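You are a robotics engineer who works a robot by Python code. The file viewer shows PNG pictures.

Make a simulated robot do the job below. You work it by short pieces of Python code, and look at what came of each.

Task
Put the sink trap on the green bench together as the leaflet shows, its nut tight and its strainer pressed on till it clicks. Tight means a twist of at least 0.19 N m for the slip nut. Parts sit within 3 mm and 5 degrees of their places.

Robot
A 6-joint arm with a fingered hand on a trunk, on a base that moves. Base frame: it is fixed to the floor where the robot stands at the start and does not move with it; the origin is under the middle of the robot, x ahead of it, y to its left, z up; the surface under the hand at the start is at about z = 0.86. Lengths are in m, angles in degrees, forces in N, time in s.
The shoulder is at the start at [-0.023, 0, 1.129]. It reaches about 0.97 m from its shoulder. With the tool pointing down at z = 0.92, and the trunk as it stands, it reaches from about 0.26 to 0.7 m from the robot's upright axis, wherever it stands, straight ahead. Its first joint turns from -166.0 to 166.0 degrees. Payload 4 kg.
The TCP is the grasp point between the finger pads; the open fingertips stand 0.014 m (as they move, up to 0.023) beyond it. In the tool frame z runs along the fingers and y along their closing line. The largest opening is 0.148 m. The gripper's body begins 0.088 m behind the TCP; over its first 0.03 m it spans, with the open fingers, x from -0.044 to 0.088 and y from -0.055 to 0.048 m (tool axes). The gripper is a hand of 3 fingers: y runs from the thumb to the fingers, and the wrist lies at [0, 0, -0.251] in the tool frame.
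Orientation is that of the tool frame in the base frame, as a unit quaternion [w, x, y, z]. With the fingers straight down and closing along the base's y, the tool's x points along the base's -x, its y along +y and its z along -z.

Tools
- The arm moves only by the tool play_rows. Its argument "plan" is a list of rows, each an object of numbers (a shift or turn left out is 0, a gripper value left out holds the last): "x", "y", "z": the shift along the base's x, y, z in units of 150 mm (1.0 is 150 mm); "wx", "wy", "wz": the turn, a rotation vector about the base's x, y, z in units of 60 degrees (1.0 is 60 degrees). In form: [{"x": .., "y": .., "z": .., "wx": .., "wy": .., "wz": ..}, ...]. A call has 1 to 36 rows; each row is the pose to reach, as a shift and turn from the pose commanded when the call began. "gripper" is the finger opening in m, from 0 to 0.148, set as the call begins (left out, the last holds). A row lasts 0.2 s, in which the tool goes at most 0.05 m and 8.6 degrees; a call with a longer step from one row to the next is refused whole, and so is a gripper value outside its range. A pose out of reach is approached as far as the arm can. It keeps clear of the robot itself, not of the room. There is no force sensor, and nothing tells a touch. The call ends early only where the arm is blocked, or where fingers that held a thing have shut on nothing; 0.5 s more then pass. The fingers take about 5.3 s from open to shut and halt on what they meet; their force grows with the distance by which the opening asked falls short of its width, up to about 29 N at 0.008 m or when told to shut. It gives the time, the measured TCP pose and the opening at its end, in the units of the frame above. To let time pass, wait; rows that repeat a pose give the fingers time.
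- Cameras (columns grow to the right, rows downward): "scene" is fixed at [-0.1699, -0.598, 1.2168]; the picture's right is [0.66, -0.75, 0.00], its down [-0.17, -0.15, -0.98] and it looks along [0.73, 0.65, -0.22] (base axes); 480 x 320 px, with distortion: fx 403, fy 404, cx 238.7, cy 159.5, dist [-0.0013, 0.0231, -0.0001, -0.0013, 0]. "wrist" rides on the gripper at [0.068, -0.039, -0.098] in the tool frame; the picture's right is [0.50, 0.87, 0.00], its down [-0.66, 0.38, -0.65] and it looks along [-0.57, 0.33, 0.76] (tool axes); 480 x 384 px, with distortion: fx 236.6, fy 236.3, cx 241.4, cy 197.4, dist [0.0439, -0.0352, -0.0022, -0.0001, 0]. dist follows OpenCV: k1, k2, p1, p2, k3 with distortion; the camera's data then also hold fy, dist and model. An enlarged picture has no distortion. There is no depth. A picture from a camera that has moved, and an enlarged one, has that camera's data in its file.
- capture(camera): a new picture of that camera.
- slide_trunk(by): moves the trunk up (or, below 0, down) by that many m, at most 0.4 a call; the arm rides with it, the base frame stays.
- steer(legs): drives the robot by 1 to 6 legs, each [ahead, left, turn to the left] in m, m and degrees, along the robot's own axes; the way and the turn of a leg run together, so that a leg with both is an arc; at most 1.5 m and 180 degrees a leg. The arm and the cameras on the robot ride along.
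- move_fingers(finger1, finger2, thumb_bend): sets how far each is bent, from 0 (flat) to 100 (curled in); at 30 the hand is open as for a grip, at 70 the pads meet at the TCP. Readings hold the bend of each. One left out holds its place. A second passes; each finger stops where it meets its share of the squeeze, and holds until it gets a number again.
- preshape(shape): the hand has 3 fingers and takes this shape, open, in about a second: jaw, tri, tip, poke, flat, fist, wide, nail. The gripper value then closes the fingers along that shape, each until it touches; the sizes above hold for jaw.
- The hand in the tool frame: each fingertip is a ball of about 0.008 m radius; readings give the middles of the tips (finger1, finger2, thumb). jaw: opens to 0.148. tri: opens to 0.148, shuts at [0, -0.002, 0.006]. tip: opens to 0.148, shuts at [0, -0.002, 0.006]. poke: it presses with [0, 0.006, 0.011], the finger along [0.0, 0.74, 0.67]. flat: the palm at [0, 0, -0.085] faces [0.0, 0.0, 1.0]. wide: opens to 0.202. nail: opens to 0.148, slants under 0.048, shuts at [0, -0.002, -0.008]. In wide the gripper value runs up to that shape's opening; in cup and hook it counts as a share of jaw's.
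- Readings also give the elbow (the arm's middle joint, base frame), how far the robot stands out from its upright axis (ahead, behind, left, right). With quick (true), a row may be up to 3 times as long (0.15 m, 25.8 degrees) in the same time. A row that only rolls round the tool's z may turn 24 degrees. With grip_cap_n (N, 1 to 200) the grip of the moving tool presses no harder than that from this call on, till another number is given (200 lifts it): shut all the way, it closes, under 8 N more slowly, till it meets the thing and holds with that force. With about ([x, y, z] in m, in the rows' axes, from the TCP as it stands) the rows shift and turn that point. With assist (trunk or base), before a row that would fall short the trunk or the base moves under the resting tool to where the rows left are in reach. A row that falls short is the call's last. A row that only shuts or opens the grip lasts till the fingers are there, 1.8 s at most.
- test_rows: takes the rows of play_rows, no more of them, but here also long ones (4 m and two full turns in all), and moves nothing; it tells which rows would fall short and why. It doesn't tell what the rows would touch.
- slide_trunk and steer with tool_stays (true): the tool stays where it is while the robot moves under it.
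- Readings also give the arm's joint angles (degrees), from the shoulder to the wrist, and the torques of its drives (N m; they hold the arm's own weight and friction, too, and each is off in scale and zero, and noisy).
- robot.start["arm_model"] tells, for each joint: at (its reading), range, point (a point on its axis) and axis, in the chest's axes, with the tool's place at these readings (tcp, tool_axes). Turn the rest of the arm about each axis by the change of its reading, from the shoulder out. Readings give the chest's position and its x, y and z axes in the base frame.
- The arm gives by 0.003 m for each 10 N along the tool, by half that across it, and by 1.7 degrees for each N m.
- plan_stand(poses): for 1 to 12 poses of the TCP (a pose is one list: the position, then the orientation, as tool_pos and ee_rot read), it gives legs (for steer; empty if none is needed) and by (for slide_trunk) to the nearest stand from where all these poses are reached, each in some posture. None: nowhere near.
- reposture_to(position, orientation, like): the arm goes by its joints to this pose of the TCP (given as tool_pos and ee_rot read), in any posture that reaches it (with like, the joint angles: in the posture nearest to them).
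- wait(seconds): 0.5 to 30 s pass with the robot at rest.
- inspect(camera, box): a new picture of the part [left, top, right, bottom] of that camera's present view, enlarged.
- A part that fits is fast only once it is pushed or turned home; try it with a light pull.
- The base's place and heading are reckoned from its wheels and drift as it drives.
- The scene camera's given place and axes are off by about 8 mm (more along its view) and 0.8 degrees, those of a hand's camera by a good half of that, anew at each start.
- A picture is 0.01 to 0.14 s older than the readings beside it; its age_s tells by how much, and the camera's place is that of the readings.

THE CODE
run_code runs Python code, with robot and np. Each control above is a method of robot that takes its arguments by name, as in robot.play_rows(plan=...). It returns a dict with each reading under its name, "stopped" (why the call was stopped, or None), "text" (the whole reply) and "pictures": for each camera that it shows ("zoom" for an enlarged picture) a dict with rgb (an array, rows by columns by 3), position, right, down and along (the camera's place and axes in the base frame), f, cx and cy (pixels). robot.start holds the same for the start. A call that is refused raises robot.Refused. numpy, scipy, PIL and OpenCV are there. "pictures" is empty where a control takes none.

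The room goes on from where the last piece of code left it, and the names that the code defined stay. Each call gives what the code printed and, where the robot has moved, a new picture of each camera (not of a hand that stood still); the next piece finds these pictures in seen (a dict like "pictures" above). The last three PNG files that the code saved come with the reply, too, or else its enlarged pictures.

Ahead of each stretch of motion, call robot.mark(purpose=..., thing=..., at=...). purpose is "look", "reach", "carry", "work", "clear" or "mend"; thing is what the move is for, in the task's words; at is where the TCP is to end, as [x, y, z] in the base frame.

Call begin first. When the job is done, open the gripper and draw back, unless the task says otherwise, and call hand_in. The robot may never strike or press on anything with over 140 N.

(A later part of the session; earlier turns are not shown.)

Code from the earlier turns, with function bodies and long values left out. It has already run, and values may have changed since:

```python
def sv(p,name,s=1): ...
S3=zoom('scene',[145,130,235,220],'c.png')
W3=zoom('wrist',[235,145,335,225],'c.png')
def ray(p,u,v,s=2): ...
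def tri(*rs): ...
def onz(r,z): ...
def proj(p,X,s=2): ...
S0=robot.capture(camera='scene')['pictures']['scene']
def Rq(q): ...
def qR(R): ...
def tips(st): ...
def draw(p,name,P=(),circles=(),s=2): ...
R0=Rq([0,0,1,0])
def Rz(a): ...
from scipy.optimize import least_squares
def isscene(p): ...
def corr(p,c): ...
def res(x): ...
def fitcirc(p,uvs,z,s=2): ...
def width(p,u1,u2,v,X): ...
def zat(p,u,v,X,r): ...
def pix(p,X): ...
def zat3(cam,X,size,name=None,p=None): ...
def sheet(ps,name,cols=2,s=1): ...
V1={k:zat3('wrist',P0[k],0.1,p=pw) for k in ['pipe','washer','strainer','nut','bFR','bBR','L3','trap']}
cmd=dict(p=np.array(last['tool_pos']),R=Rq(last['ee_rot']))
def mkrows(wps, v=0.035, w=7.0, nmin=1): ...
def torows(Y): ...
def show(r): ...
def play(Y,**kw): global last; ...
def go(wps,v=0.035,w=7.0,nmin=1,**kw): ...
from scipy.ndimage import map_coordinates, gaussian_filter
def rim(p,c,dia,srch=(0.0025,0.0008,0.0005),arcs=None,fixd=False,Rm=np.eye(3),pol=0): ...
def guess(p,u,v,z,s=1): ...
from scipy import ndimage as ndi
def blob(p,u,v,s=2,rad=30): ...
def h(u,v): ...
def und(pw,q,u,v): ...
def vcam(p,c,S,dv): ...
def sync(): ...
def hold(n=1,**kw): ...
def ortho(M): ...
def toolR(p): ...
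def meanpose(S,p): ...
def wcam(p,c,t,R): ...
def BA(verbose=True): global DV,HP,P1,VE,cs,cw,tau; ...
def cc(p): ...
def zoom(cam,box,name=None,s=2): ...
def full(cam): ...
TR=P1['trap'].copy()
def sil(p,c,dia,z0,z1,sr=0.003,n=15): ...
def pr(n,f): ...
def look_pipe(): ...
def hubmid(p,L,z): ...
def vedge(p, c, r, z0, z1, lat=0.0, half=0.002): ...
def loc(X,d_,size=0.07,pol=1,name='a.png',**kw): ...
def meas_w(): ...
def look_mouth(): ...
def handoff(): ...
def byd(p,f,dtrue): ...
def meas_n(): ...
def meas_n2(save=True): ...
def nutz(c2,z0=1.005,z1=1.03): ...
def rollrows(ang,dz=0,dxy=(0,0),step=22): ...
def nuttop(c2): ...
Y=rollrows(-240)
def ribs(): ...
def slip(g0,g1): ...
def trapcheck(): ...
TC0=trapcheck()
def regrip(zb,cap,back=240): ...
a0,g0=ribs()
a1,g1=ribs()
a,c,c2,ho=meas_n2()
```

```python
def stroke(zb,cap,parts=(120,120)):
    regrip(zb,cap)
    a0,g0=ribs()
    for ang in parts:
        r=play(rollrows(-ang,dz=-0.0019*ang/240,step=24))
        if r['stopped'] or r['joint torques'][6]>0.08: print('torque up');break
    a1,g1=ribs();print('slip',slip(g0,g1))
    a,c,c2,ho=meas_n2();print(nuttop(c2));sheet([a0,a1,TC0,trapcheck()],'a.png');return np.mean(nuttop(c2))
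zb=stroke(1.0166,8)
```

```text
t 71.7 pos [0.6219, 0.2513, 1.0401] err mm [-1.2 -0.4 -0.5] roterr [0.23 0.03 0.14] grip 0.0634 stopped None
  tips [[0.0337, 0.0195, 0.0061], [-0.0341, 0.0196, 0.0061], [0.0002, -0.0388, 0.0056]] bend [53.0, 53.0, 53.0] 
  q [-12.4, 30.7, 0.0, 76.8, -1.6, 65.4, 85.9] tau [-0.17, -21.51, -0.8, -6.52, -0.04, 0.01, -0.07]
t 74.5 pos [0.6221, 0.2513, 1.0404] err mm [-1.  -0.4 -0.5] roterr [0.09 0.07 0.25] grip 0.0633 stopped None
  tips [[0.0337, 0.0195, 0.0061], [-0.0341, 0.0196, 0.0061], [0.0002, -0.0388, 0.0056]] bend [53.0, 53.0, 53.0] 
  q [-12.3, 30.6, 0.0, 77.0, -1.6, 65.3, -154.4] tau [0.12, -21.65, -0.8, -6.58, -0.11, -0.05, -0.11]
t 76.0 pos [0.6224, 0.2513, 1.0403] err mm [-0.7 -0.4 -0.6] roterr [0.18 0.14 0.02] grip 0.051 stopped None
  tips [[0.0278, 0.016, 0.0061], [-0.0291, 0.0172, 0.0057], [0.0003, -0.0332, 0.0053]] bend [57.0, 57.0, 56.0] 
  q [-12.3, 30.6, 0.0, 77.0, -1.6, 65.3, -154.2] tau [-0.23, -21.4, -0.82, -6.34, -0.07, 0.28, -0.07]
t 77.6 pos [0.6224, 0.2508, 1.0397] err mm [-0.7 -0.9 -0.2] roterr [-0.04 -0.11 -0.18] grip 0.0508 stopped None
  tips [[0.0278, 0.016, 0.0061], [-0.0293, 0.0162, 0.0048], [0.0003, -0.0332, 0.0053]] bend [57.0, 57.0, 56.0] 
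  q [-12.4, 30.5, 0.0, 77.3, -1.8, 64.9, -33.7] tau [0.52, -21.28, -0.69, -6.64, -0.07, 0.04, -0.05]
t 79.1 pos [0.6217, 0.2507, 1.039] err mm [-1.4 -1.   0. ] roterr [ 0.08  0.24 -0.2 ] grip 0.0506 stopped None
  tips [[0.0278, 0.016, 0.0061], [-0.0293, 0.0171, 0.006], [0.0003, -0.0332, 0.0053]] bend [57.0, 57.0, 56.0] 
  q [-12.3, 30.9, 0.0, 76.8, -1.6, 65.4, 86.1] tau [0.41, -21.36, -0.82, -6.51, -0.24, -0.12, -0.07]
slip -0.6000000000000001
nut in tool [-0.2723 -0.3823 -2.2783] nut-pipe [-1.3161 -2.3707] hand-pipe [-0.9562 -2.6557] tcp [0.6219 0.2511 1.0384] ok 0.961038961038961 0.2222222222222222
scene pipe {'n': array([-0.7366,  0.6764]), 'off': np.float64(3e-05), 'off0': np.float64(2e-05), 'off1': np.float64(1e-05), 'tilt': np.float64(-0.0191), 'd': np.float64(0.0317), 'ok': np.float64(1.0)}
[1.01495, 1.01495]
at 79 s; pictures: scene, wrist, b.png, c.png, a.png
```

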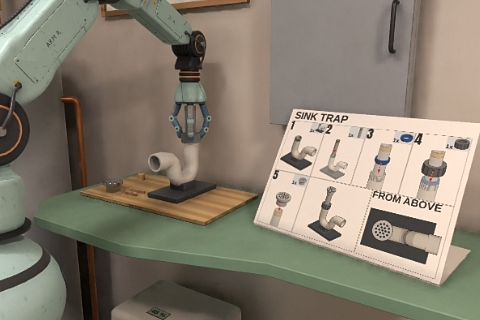

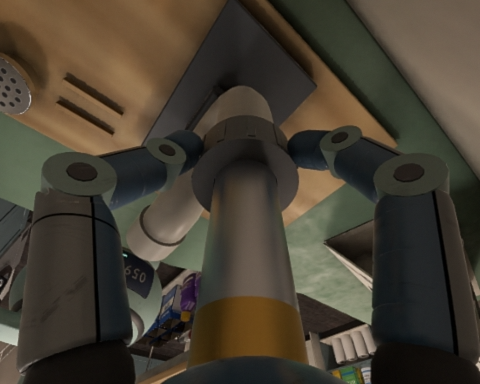

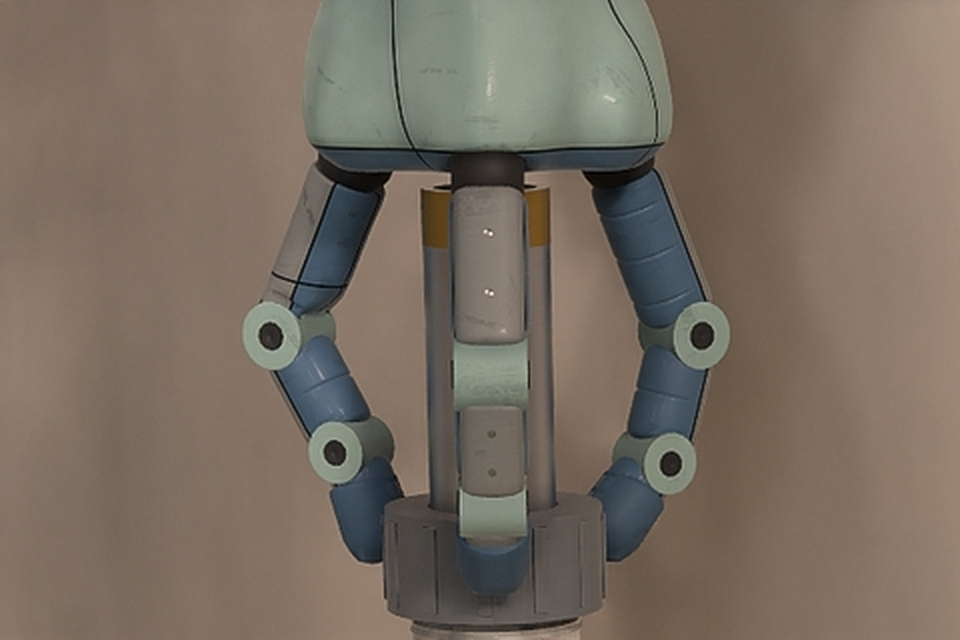

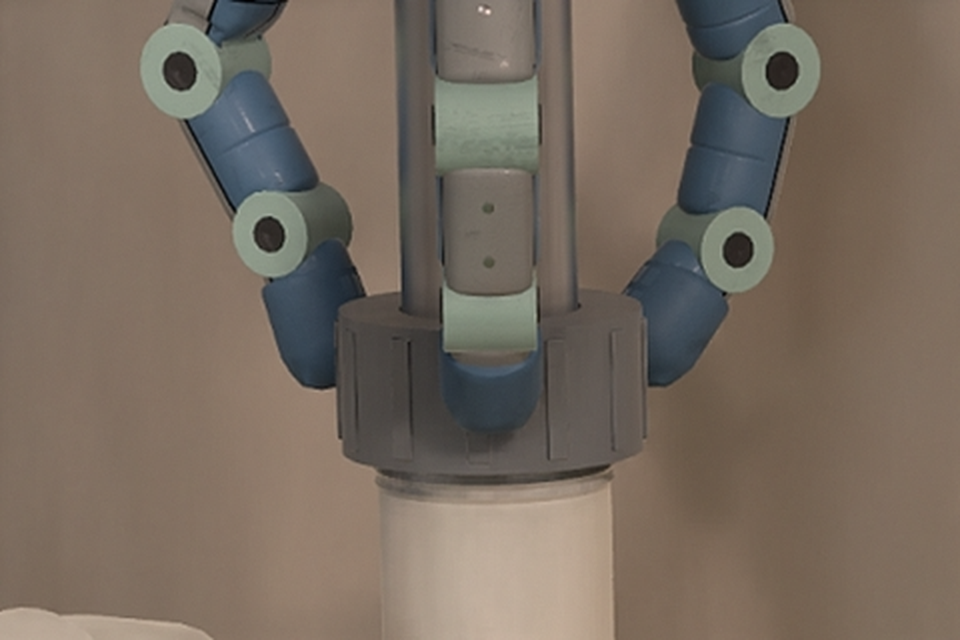

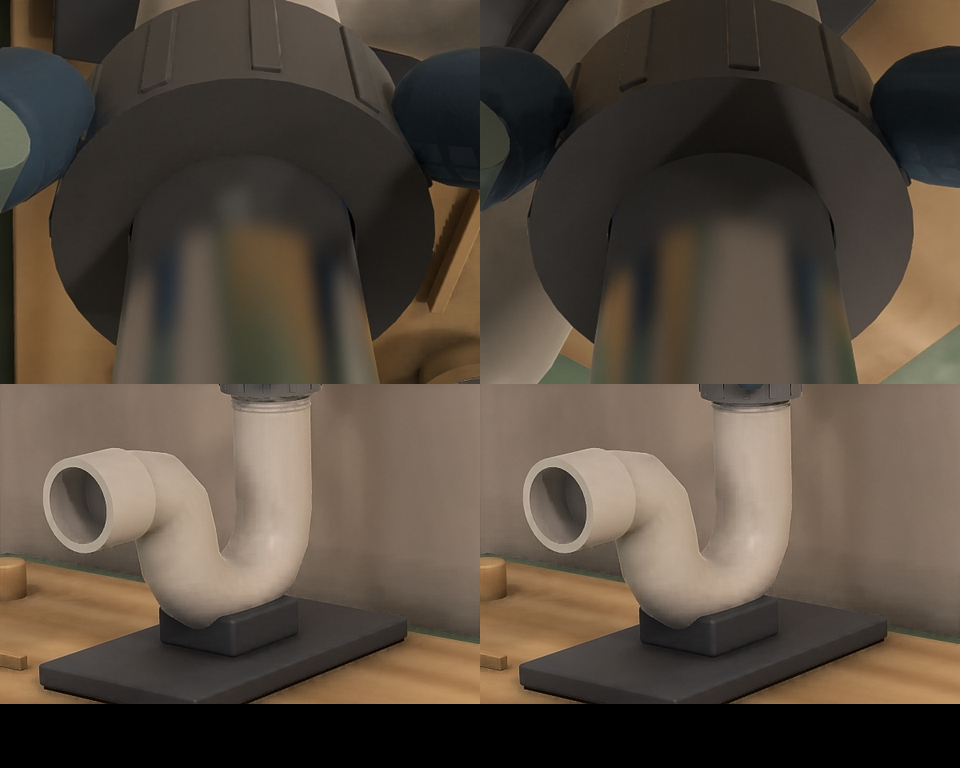

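```python
zb=stroke(zb+0.0015,8)
```

```text
t 80.0 pos [0.6218, 0.2506, 1.0391] err mm [-1.3 -1.1  0.1] roterr [0.1  0.13 0.02] grip 0.0637 stopped None
  tips [[0.0339, 0.0198, 0.0057], [-0.0343, 0.0191, 0.0065], [0.0, -0.0393, 0.0061]] bend [53.0, 53.0, 53.0] 
  q [-12.3, 30.9, 0.0, 76.7, -1.6, 65.4, 85.9] tau [-0.02, -21.12, -0.87, -6.54, -0.05, 0.02, -0.09]
t 82.9 pos [0.6229, 0.2498, 1.0425] err mm [-0.2 -1.9  1.7] roterr [-0.07  0.09  0.18] grip 0.0638 stopped None
  tips [[0.0339, 0.0198, 0.0057], [-0.0346, 0.0203, 0.0056], [0.0, -0.0393, 0.0061]] bend [53.0, 53.0, 53.0] 
  q [-12.3, 30.6, 0.0, 76.9, -1.7, 65.4, -154.3] tau [-0.13, -21.98, -0.58, -6.29, -0.13, -0.04, -0.04]
t 84.3 pos [0.623, 0.25, 1.042] err mm [-0.1 -1.7  1.2] roterr [ 0.07 -0.09 -0.07] grip 0.0504 stopped None
  tips [[0.0281, 0.0162, 0.0052], [-0.0293, 0.0171, 0.006], [0.0008, -0.0318, 0.005]] bend [57.0, 56.0, 57.0] 
  q [-12.3, 30.6, 0.0, 76.9, -1.6, 65.3, -154.1] tau [0.07, -21.56, -0.64, -6.57, -0.09, 0.18, -0.08]
t 86.0 pos [0.6221, 0.2504, 1.0401] err mm [-1.  -1.3  0.3] roterr [-0.11  0.04  0.18] grip 0.0503 stopped None
  tips [[0.0274, 0.0156, 0.0059], [-0.0293, 0.0171, 0.006], [0.0008, -0.0318, 0.005]] bend [57.0, 56.0, 56.0] 
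  q [-12.4, 30.6, 0.0, 77.1, -1.8, 65.1, -34.1] tau [0.37, -21.63, -0.94, -7.1, -0.05, -0.22, -0.07]
t 87.6 pos [0.623, 0.2516, 1.0402] err mm [-0.1 -0.1  1.3] roterr [-0.15  0.21 -0.09] grip 0.0503 stopped None
  tips [[0.0274, 0.0156, 0.0059], [-0.0283, 0.0156, 0.0067], [0.0004, -0.0331, 0.0058]] bend [57.0, 56.0, 56.0] 
  q [-12.4, 30.9, 0.0, 76.7, -1.9, 65.4, 86.2] tau [0.02, -21.08, -0.84, -6.45, -0.08, 0.07, -0.04]
slip -0.9
nut in tool [-0.5616 -0.1011  0.0194] nut-pipe [-0.5606 -0.922 ] hand-pipe [ 0.0062 -0.8556] tcp [0.6228 0.2518 1.04  ] ok 0.9090909090909091 0.2222222222222222
scene pipe {'n': array([-0.7366,  0.6764]), 'off': np.float64(0.0), 'off0': np.float64(-2e-05), 'off1': np.float64(-1e-05), 'tilt': np.float64(0.01364), 'd': np.float64(0.0317), 'ok': np.float64(1.0)}
[1.01325, 1.01325]
at 88 s; pictures: scene, wrist, b.png, c.png, a.png
```

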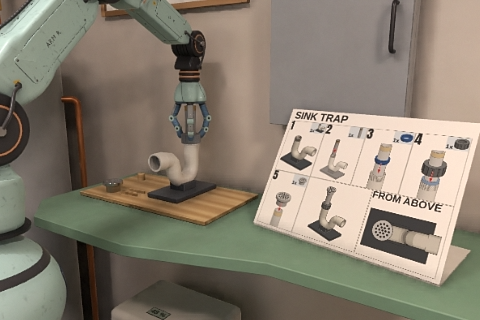

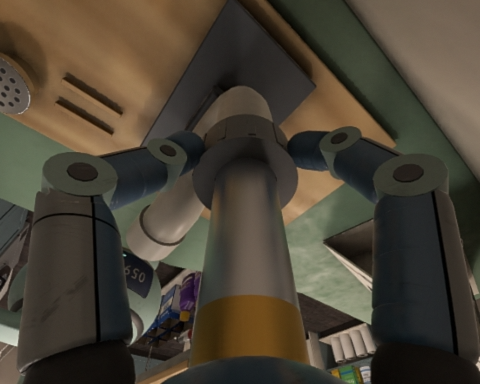

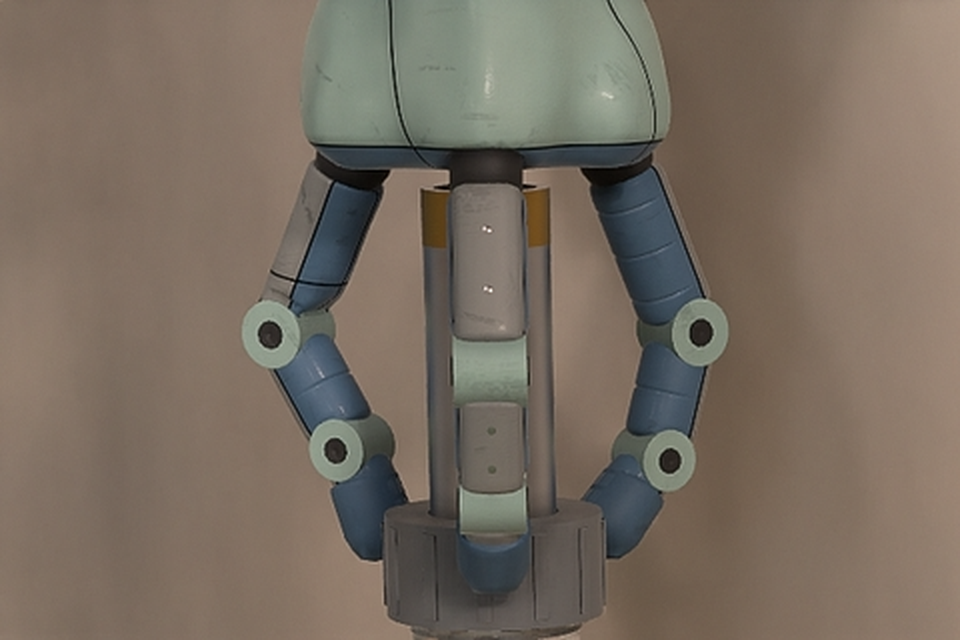

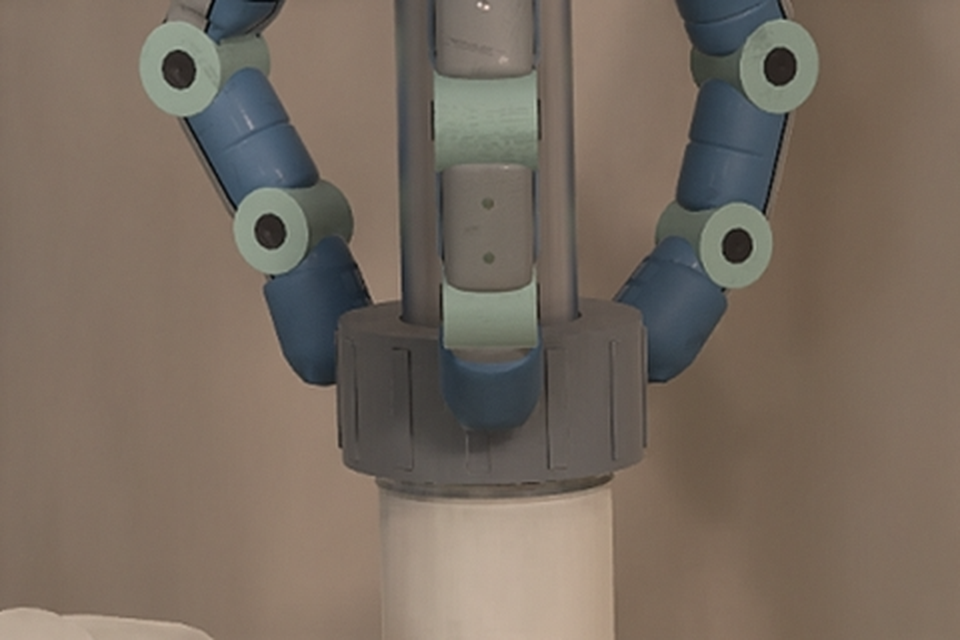

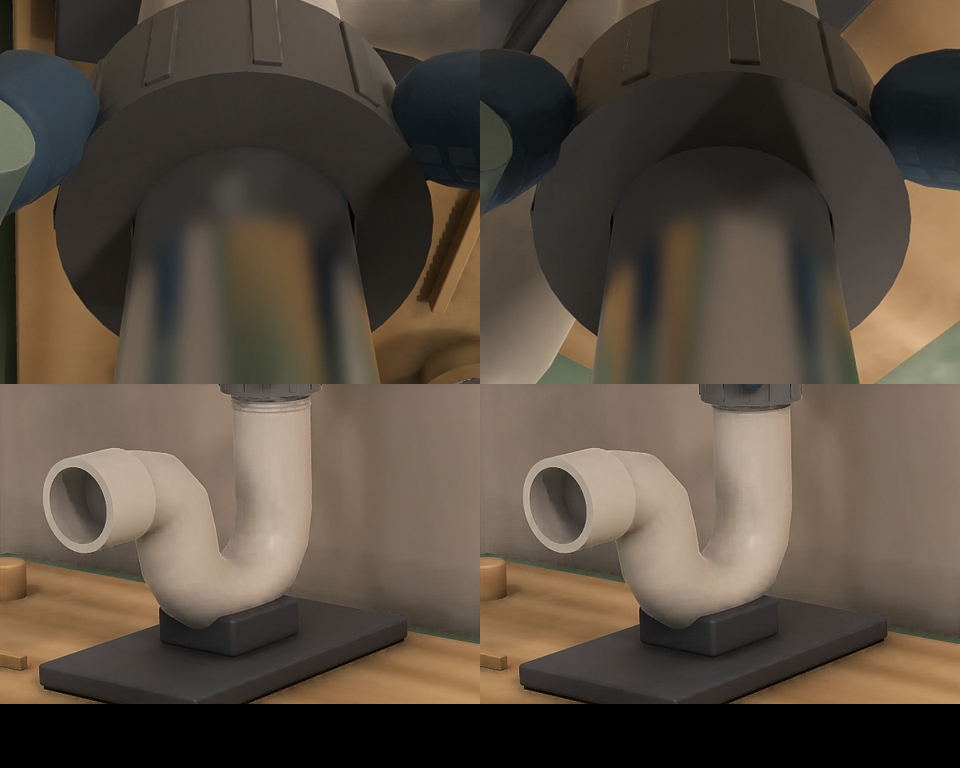

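```python
def stroke(zb,cap,parts=(120,120),thr=0.03):
    global a0,g0
    regrip(zb,cap)
    a0,g0=ribs()
    for ang in parts:
        r=play(rollrows(-ang,dz=-0.0017*ang/240,step=24))
        if r['stopped'] or r['joint torques'][6]>thr: print('torque up');break
    return after()
def after():
    a1,g1=ribs();print('slip',slip(g0,g1))
    a,c,c2,ho=meas_n2();print(nuttop(c2));sheet([a0,a1,TC0,trapcheck()],'a.png');return np.mean(nuttop(c2))
zb=stroke(zb+0.001,12,parts=(72,48,48,36,36))
```

```text
t 88.5 pos [0.6229, 0.2517, 1.0402] err mm [-0.2 -0.   1.3] roterr [-0.11 -0.02  0.02] grip 0.0638 stopped None
  tips [[0.0338, 0.0189, 0.0063], [-0.034, 0.0197, 0.0055], [0.0005, -0.0409, 0.0056]] bend [53.0, 53.0, 53.0] 
  q [-12.4, 30.8, 0.0, 76.8, -1.9, 65.3, 86.0] tau [0.0, -21.45, -0.75, -6.64, -0.04, 0.03, -0.09]
t 91.3 pos [0.6217, 0.2515, 1.0395] err mm [-1.4 -0.2  1. ] roterr [0.04 0.32 0.25] grip 0.0638 stopped None
  tips [[0.0338, 0.0189, 0.0063], [-0.034, 0.0197, 0.0055], [0.0005, -0.0409, 0.0056]] bend [53.0, 53.0, 53.0] 
  q [-12.4, 30.8, 0.0, 76.9, -1.7, 65.4, -154.2] tau [0.56, -20.86, -0.71, -6.76, -0.08, 0.08, -0.12]
t 92.7 pos [0.622, 0.2513, 1.0392] err mm [-1.1 -0.4  0.7] roterr [0.11 0.23 0.09] grip 0.0505 stopped None
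  tips [[0.0282, 0.0156, 0.0047], [-0.0281, 0.0159, 0.0042], [-0.0001, -0.0313, 0.0062]] bend [57.0, 57.0, 56.0] 
  q [-12.4, 30.8, 0.0, 76.9, -1.7, 65.3, -154.0] tau [-0.24, -21.91, -0.94, -6.56, -0.03, 0.17, -0.05]
t 93.9 pos [0.6221, 0.2505, 1.0387] err mm [-1.  -1.2  0.7] roterr [ 0.   -0.11  0.04] grip 0.0504 stopped None
  tips [[0.0282, 0.0156, 0.0047], [-0.0279, 0.017, 0.0051], [-0.0001, -0.0313, 0.0062]] bend [57.0, 57.0, 57.0] 
  q [-12.4, 30.6, 0.0, 77.3, -1.8, 64.7, -82.0] tau [0.43, -20.69, -0.87, -6.45, -0.16, 0.26, -0.01]
t 95.0 pos [0.6223, 0.25, 1.0385] err mm [-0.8 -1.7  0.8] roterr [-0.11  0.04  0.29] grip 0.0501 stopped None
  tips [[0.03, 0.0144, 0.0044], [-0.0263, 0.0189, 0.0054], [-0.0001, -0.0313, 0.0062]] bend [56.0, 57.0, 57.0] 
  q [-12.4, 30.7, 0.0, 77.2, -2.0, 64.9, -34.2] tau [-0.87, -21.93, -0.83, -6.6, 0.51, 0.57, 0.24]
torque up
slip -6.0
nut in tool [ 0.8149  0.0572 -0.6305] nut-pipe [-0.2732 -0.0182] hand-pipe [ 0.2874 -0.6143] tcp [0.6228 0.2503 1.0381] ok 0.935064935064935 1.0
scene pipe {'n': array([-0.7366,  0.6764]), 'off': np.float64(0.0), 'off0': np.float64(-3e-05), 'off1': np.float64(3e-05), 'tilt': np.float64(0.09549), 'd': np.float64(0.0317), 'ok': np.float64(1.0)}
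[1.01245, 1.0125]
at 95 s; pictures: scene, wrist, b.png, c.png, a.png
```

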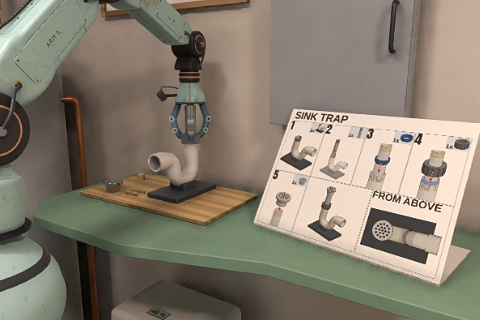

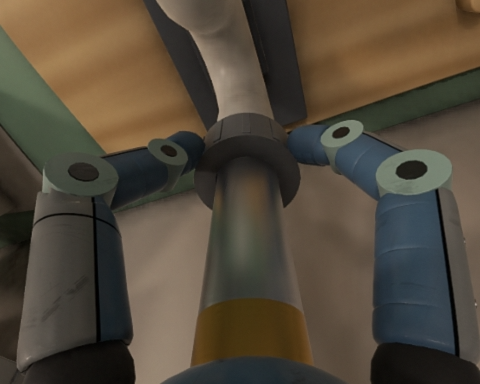

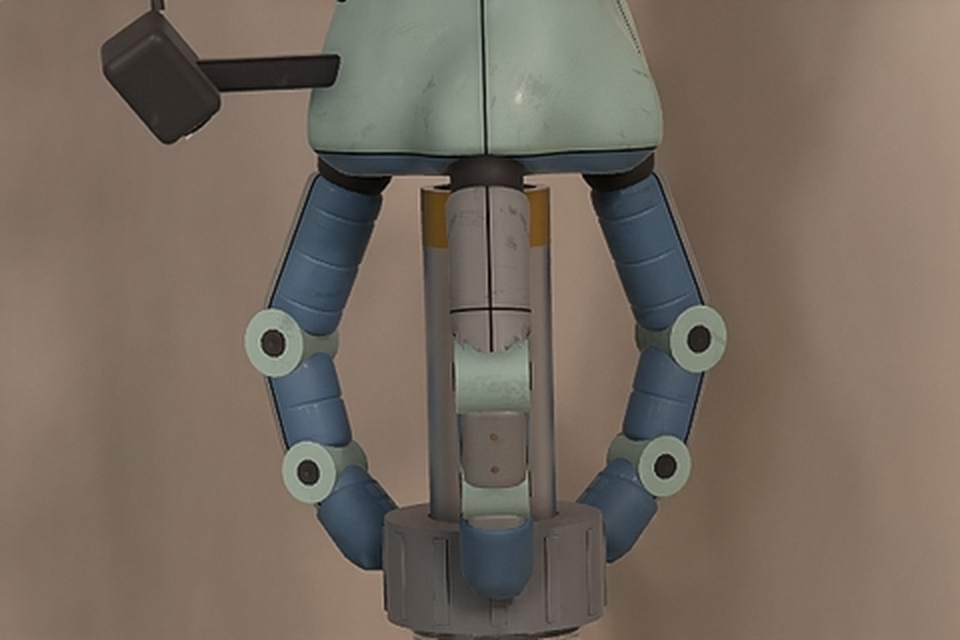

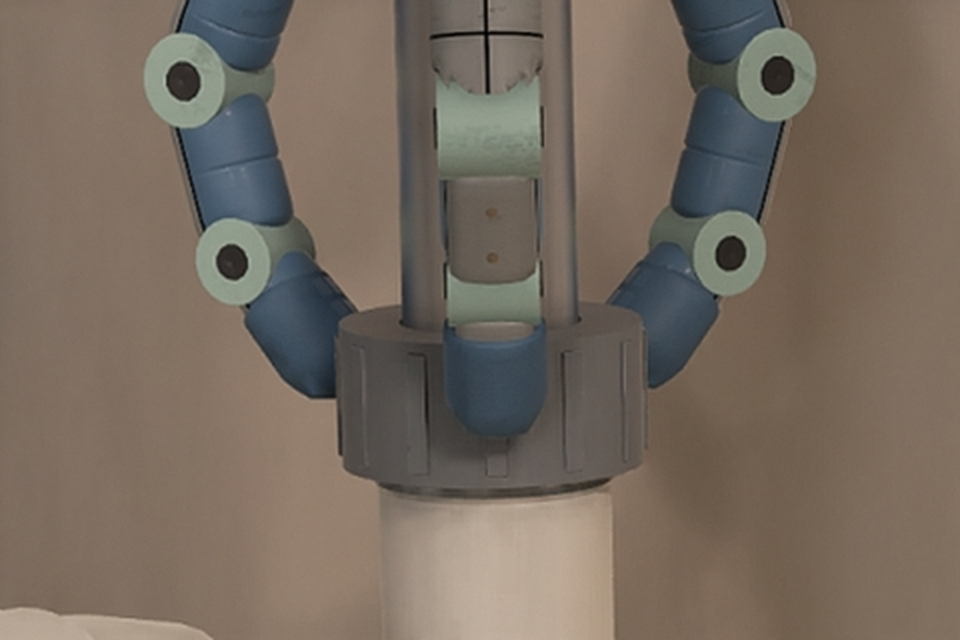

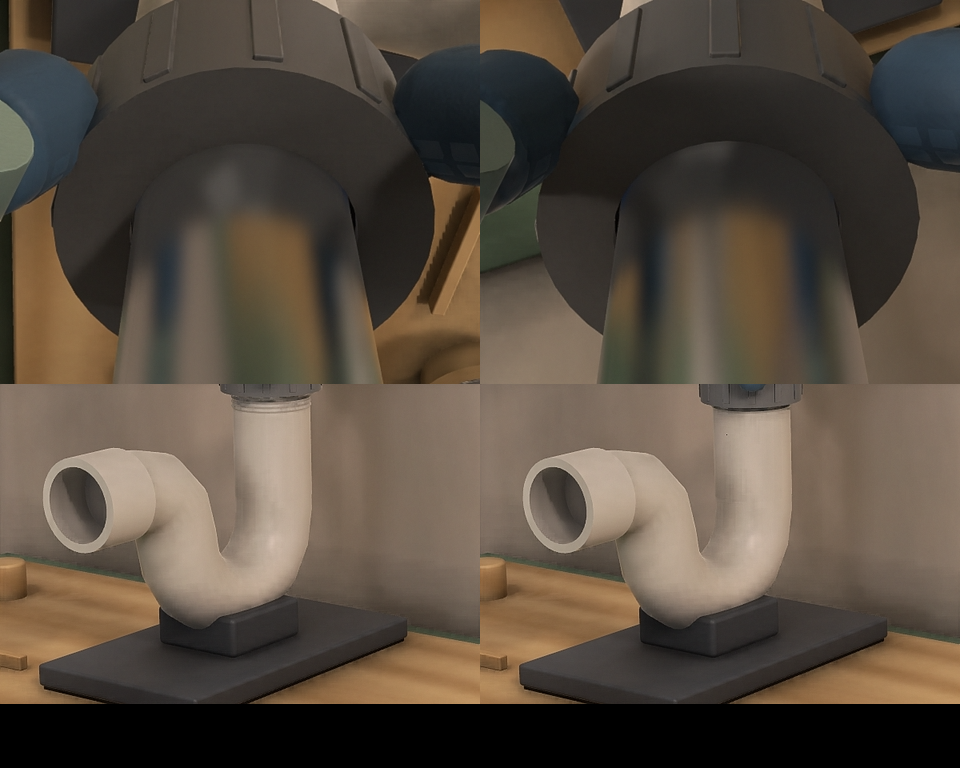

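```python
r=play(np.array([[0,0,0,0,0,-3.0],[0,0,0,0,0,-6.0]]))
zb=after()
```

```text
t 95.8 pos [0.6219, 0.2505, 1.0383] err mm [-1.2 -1.2  0.6] roterr [-0.1   0.05  0.43] grip 0.0501 stopped None
  tips [[0.0288, 0.0166, 0.0052], [-0.0273, 0.0173, 0.0049], [-0.0001, -0.0313, 0.0062]] bend [57.0, 57.0, 57.0] 
  q [-12.4, 30.8, 0.0, 77.1, -1.9, 65.0, -28.2] tau [-0.99, -21.55, -1.08, -5.92, 0.55, 0.38, 0.35]
slip -5.5
nut in tool [ 0.1776 -0.0804 -0.7888] nut-pipe [-0.4929  0.0523] hand-pipe [-0.316  -0.0301] tcp [0.6222 0.2504 1.0382] ok 0.974025974025974 0.8888888888888888
scene pipe {'n': array([-0.7366,  0.6764]), 'off': np.float64(7e-05), 'off0': np.float64(0.0001), 'off1': np.float64(2e-05), 'tilt': np.float64(-0.11753), 'd': np.float64(0.0317), 'ok': np.float64(0.93333)}
[1.0124, 1.0124]
at 96 s; pictures: scene, wrist, b.png, c.png, a.png
```

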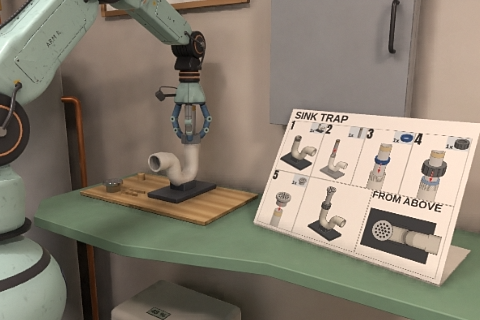

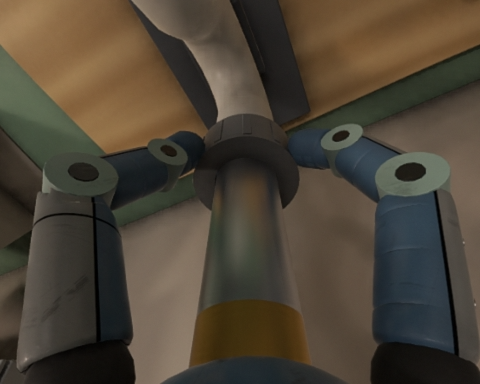

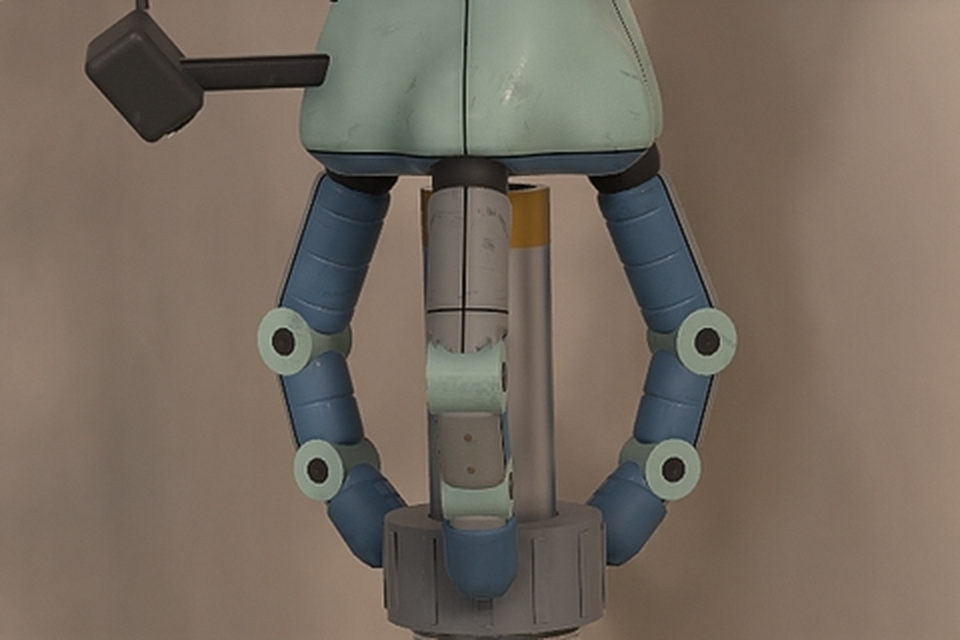

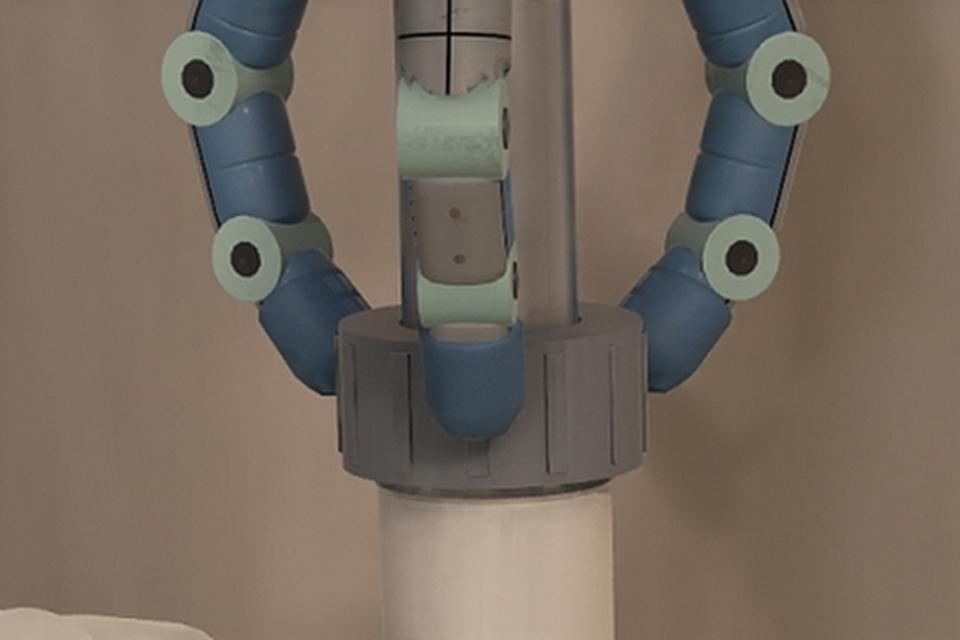

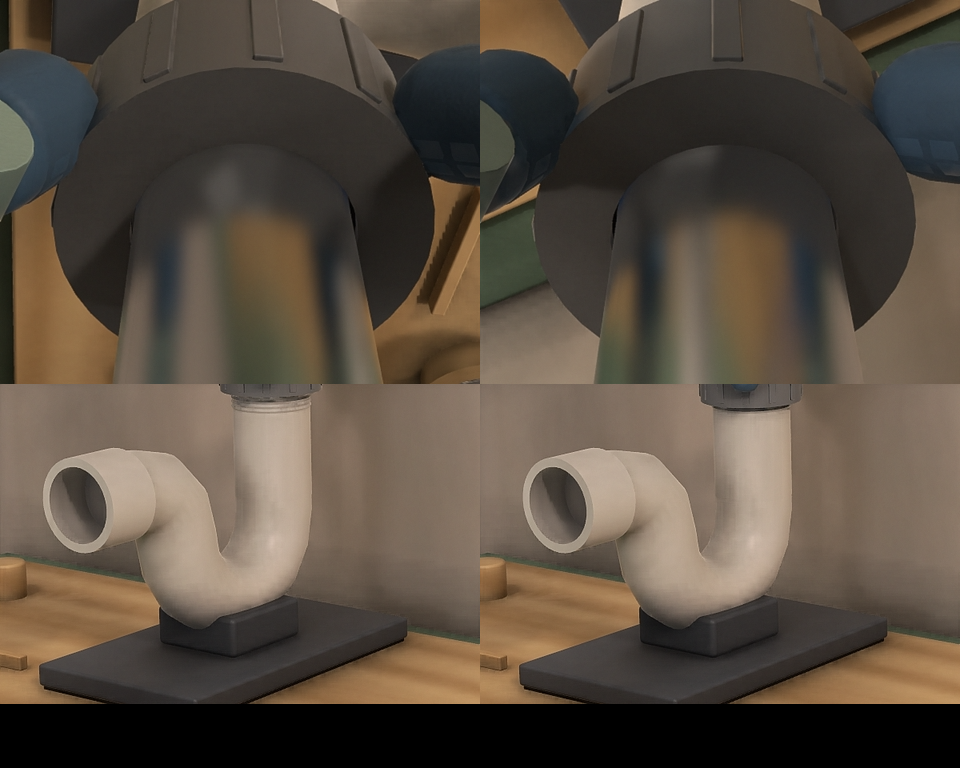

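```python
LT=zoom('scene',[345,185,465,285],'a.png');LT2=zoom('scene',[358,208,418,250],'b.png')
SR=P1['strainer'].copy()
p=V1['strainer'];p['pose']=VE[1]
for u,v in [(1245,195),(1238,166),(1198,165),(1166,193),(1174,221),(1213,222),(1287,195),(1291,162),(1273,136),(1236,125),(1190,134),(1149,158),(1124,192)]:
    X=onz(ray(cc(p),u-960,v,1),SR[2])-SR;print(round(np.hypot(*X[:2])*1000,1),round(np.degrees(np.arctan2(X[1],X[0]))%60,1))
a_=onz(ray(cc(S3),179,446),0.8856);W3['pose']=VE[0];b_=onz(ray(cc(W3),420,447),0.8856);c_=onz(ray(cc(S3),666,382),0.8856);print(np.degrees(np.arctan2(*(c_-b_)[1::-1])),np.degrees(np.arctan2(*(a_-b_)[1::-1])))
```

```text
9.0 58.5
9.1 59.2
9.2 58.5
9.0 57.9
8.9 58.5
9.0 58.8
18.5 59.3
18.4 28.9
18.5 59.0
18.8 28.8
18.7 58.5
18.8 27.9
18.6 58.1
7.82718196668366 97.86238794333228
at 96 s; pictures: a.png, b.png
```

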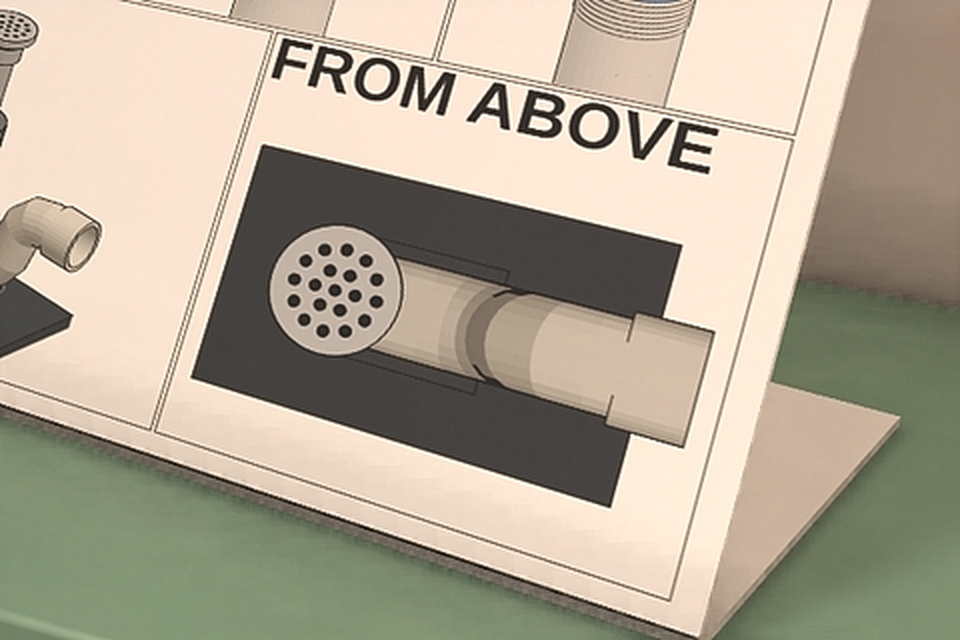

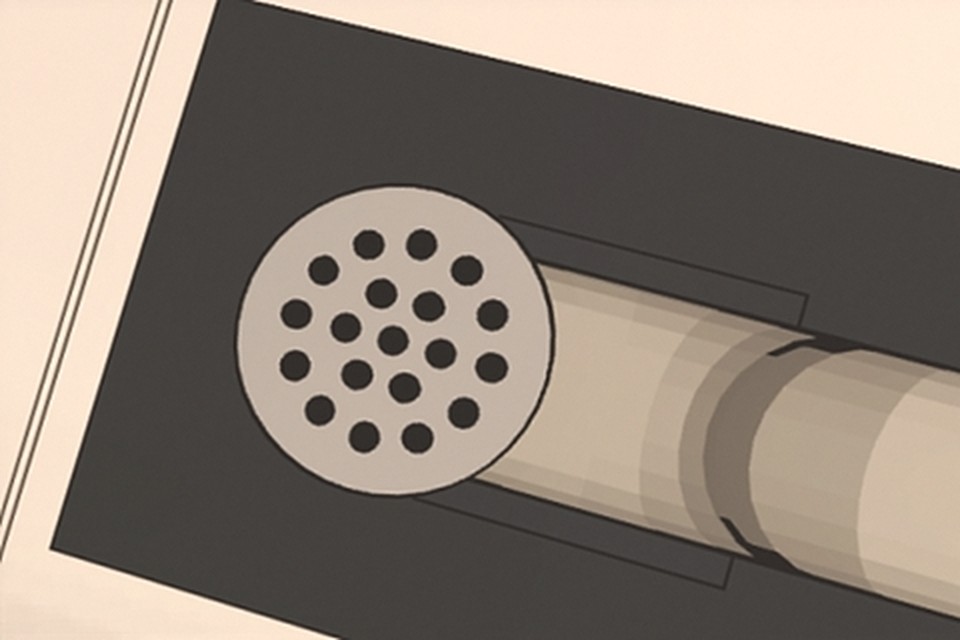

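```python
RP=Rz(-52.3)@R0
XY=cmd['p'][:2].copy()
robot.mark(purpose='clear',thing='slip nut',at=[XY[0],XY[1],1.15])
r=hold(1,gripper=0.072)
robot.mark(purpose='reach',thing='strainer',at=[SR[0],SR[1],0.903])
r=go([([*XY,1.10],None),([*XY,1.146],RP),([0.59,0.285,1.16],RP),([0.49,0.39,1.07],RP),([SR[0]+0.0007,SR[1]+0.0005,0.975],RP),([SR[0]+0.0007,SR[1]+0.0005,0.928],RP)],v=0.033)
a=zat3('wrist',SR,0.085,'a.png');c=zat3('scene',TR+[0,0,0.04],0.2,'c.png',p=S0);c2=zat3('scene',TR+[0,0,0.01],0.1,'b.png',p=S0);print(nuttop(c2))
def holes(a,z):
    im=np.asarray(a['rgb']).astype(float).mean(2);bg=ndi.grey_closing(gaussian_filter(im,1),size=(45,45))
    lab,n=ndi.label(gaussian_filter(im,1)<0.6*bg);P=[]
    for i in range(1,n+1):
        yy,xx=np.nonzero(lab==i)
        if len(xx)<100 or len(xx)>2500: continue
        X=np.array([onz(ray(cc(a),u,v,1),z) for u,v in zip(xx[::7],yy[::7])])[:,:2];e=np.sqrt(np.linalg.eigvalsh(np.cov(X.T)))*4
        if 0.004<e[0] and e[1]<0.0062: P.append(onz(ray(cc(a),xx.mean(),yy.mean(),1),z)[:2])
    P=np.array(P);M=np.array([0]+[0.009*np.exp(1j*np.pi/3*k) for k in range(6)]+[0.0186*np.exp(1j*np.pi/6*k) for k in range(12)]);Z=P[:,0]+1j*P[:,1];best=None
    for th in np.radians(np.arange(0,60,6)):
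        f=lambda x:np.abs(Z[:,None]-(x[0]+1j*x[1]+x[3]*np.exp(1j*x[2])*M)[None]).min(1)
        s=least_squares(f,[*P.mean(0),th,1],x_scale=[1e-3,1e-3,.1,.1])
        if best is None or s.cost<best.cost: best=s
    x=best.x;print('n',len(P),'centre',x[:2],'yaw',np.degrees(x[2])%60,'scale',x[3],'rms',np.sqrt(np.mean(best.fun**2)),'rel mm',(np.r_[x[:2],z]-a['pose'][0])*1000);return np.r_[x[:2],z],x
X,_=holes(a,SR[2])
```

```text
t 96.9 pos [0.6219, 0.2506, 1.0383] err mm [-1.2 -1.1  0.6] roterr [-0.26 -0.01 -0.03] grip 0.072 stopped None
  tips [[0.0384, 0.0217, 0.006], [-0.0379, 0.0221, 0.0052], [0.0, -0.0439, 0.0063]] bend [51.0, 51.0, 51.0] 
  q [-12.4, 30.8, 0.0, 77.1, -1.9, 65.0, -27.7] tau [-0.03, -21.49, -0.83, -6.7, -0.05, 0.08, -0.08]
t 101.1 pos [0.4627, 0.4167, 0.9286] err mm [ 1.3 -0.9  0.6] roterr [-0.05 -0.1  -0.16] grip 0.072 stopped None
  tips [[0.0384, 0.0217, 0.006], [-0.0379, 0.0221, 0.0052], [0.0, -0.0439, 0.0063]] bend [51.0, 51.0, 51.0] 
  q [-35.2, 29.4, 0.0, 103.0, -6.3, 41.8, 2.1] tau [-0.46, -19.53, -0.87, -4.8, -0.09, 0.03, -0.07]
[1.01245, 1.0124]
n 20 centre [0.4613 0.4171] yaw 58.64156063410855 scale 1.0392398557081008 rms 0.0025677820045318343 rel mm [ -1.0626  -0.3226 -27.2473]
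at 101 s; pictures: scene, wrist, a.png, c.png, b.png
```

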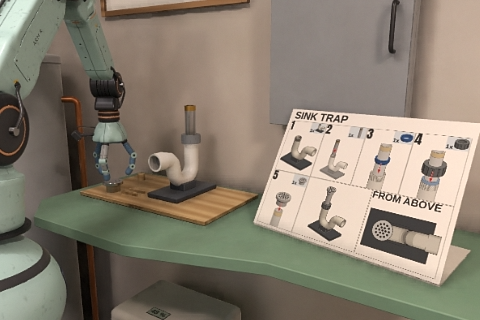

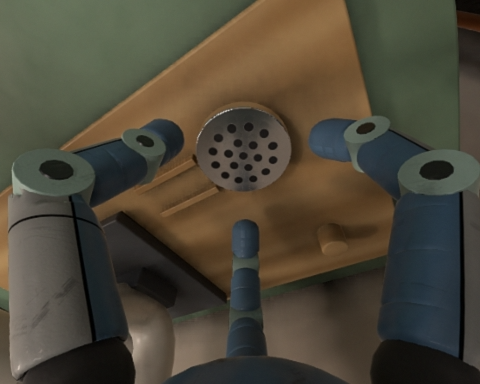

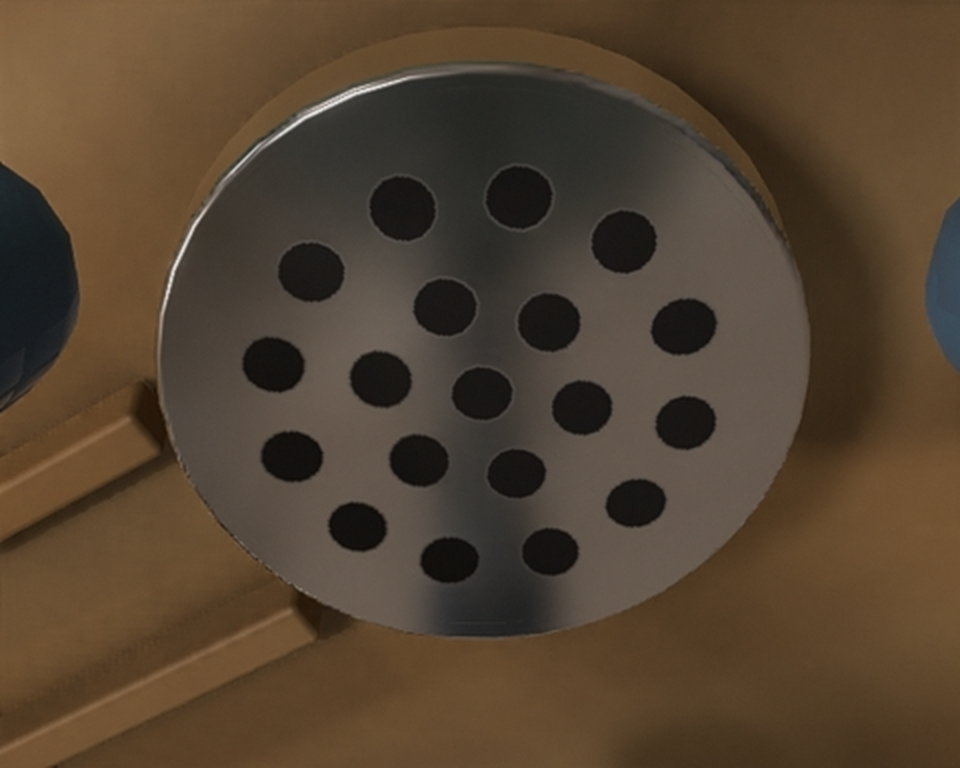

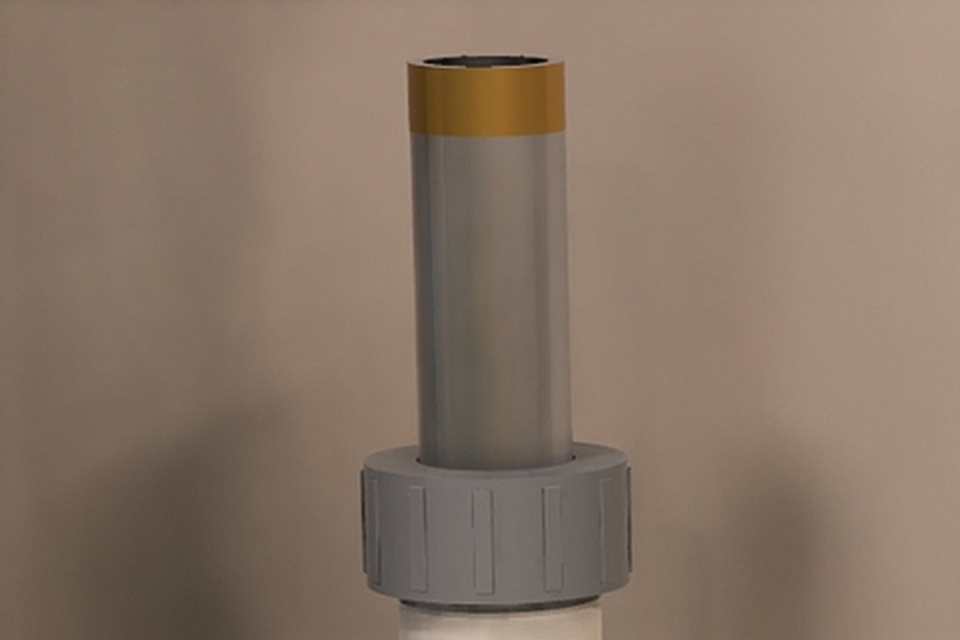

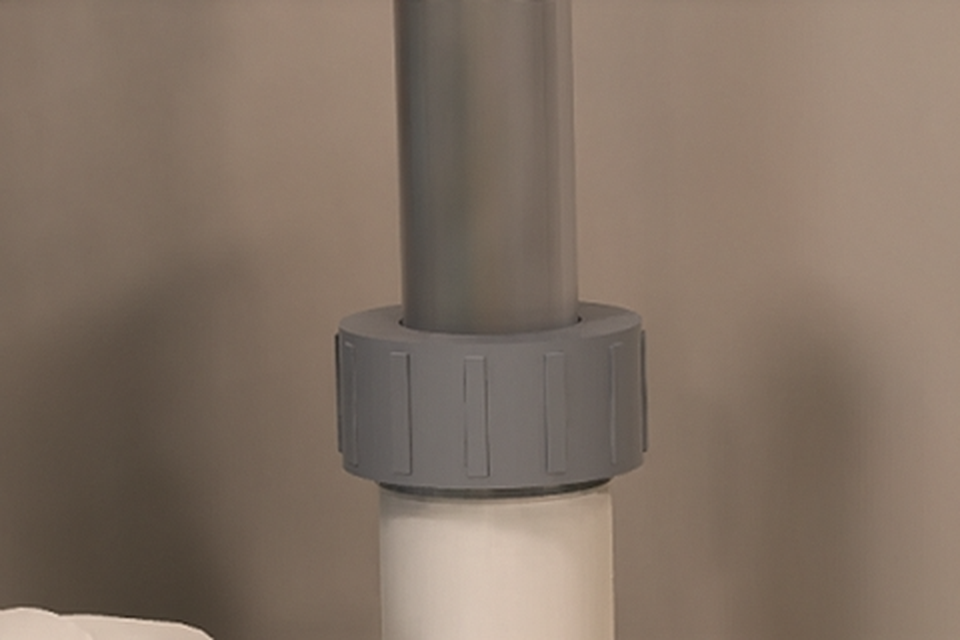

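```python
def holes(a,z):
    im=np.asarray(a['rgb']).astype(float).mean(2);bg=ndi.grey_closing(gaussian_filter(im,1),size=(45,45))
    lab,n=ndi.label(gaussian_filter(im,1)<0.65*bg);P=[]
    for i in range(1,n+1):
        yy,xx=np.nonzero(lab==i)
        if len(xx)<60 or len(xx)>2500: continue
        X=np.array([onz(ray(cc(a),u,v,1),z) for u,v in zip(xx[::7],yy[::7])])[:,:2];e=np.sqrt(np.linalg.eigvalsh(np.cov(X.T)))*4
        if 0.004<e[0] and e[1]<0.0062: P.append(onz(ray(cc(a),xx.mean(),yy.mean(),1),z)[:2])
    P=np.array(P);P=P[np.linalg.norm(P-np.median(P,0),axis=1)<0.027]
    M=np.array([0]+[0.009*np.exp(1j*np.pi/3*k) for k in range(6)]+[0.0186*np.exp(1j*np.pi/6*k) for k in range(12)]);Z=P[:,0]+1j*P[:,1];best=None
    for th in np.radians(np.arange(0,60,6)):
      for c0 in (P.mean(0),a['pose'][0][:2]):
        f=lambda x:np.abs(Z[:,None]-(x[0]+1j*x[1]+x[3]*np.exp(1j*x[2])*M)[None]).min(1)
        s=least_squares(f,[*c0,th,1],x_scale=[1e-3,1e-3,.1,.1],loss='soft_l1',f_scale=0.0003)
        if best is None or s.cost<best.cost: best=s
    x=best.x;print('n',len(P),'centre',x[:2],'yaw',np.degrees(x[2])%60,'scale',x[3],'rms',np.sqrt(np.mean(best.fun**2)),'rel mm',(np.r_[x[:2],z]-a['pose'][0])*1000);return np.r_[x[:2],z],x
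X,_=holes(a,SR[2]);d=(X-a['pose'][0])[:2]
assert np.linalg.norm(d)<0.003
XY=cmd['p'][:2]+d*0.8
r=go([([*XY,0.916],RP),([*XY,0.9023],RP)],v=0.01,gripper=0.067)
a=zat3('wrist',SR,0.085,'a.png');X,_=holes(a,SR[2])
zat3('scene',SR,0.12,'b.png',p=S0);
```

```text
n 19 centre [0.461  0.4165] yaw 58.38881382663917 scale 0.996207779521133 rms 5.585392947265905e-05 rel mm [ -1.3038  -0.8405 -27.2473]
t 102.3 pos [0.4601, 0.4146, 0.9034] err mm [-0.2 -2.3  1.1] roterr [-0.05 -0.1  -0.16] grip 0.0663 stopped None
  tips [[0.0357, 0.0207, 0.0056], [-0.0356, 0.0211, 0.0064], [0.0001, -0.0408, 0.0066]] bend [52.0, 52.0, 52.0] 
  q [-35.0, 31.8, 0.0, 104.0, -6.8, 38.4, 2.4] tau [-0.71, -19.93, -0.74, -4.67, -0.04, -0.02, -0.06]
n 19 centre [0.4599 0.4165] yaw 58.40593824805509 scale 0.9906465333836291 rms 4.8616641019090825e-05 rel mm [ 0.3001  0.8769 -0.9904]
at 102 s; pictures: scene, wrist, a.png, b.png
```

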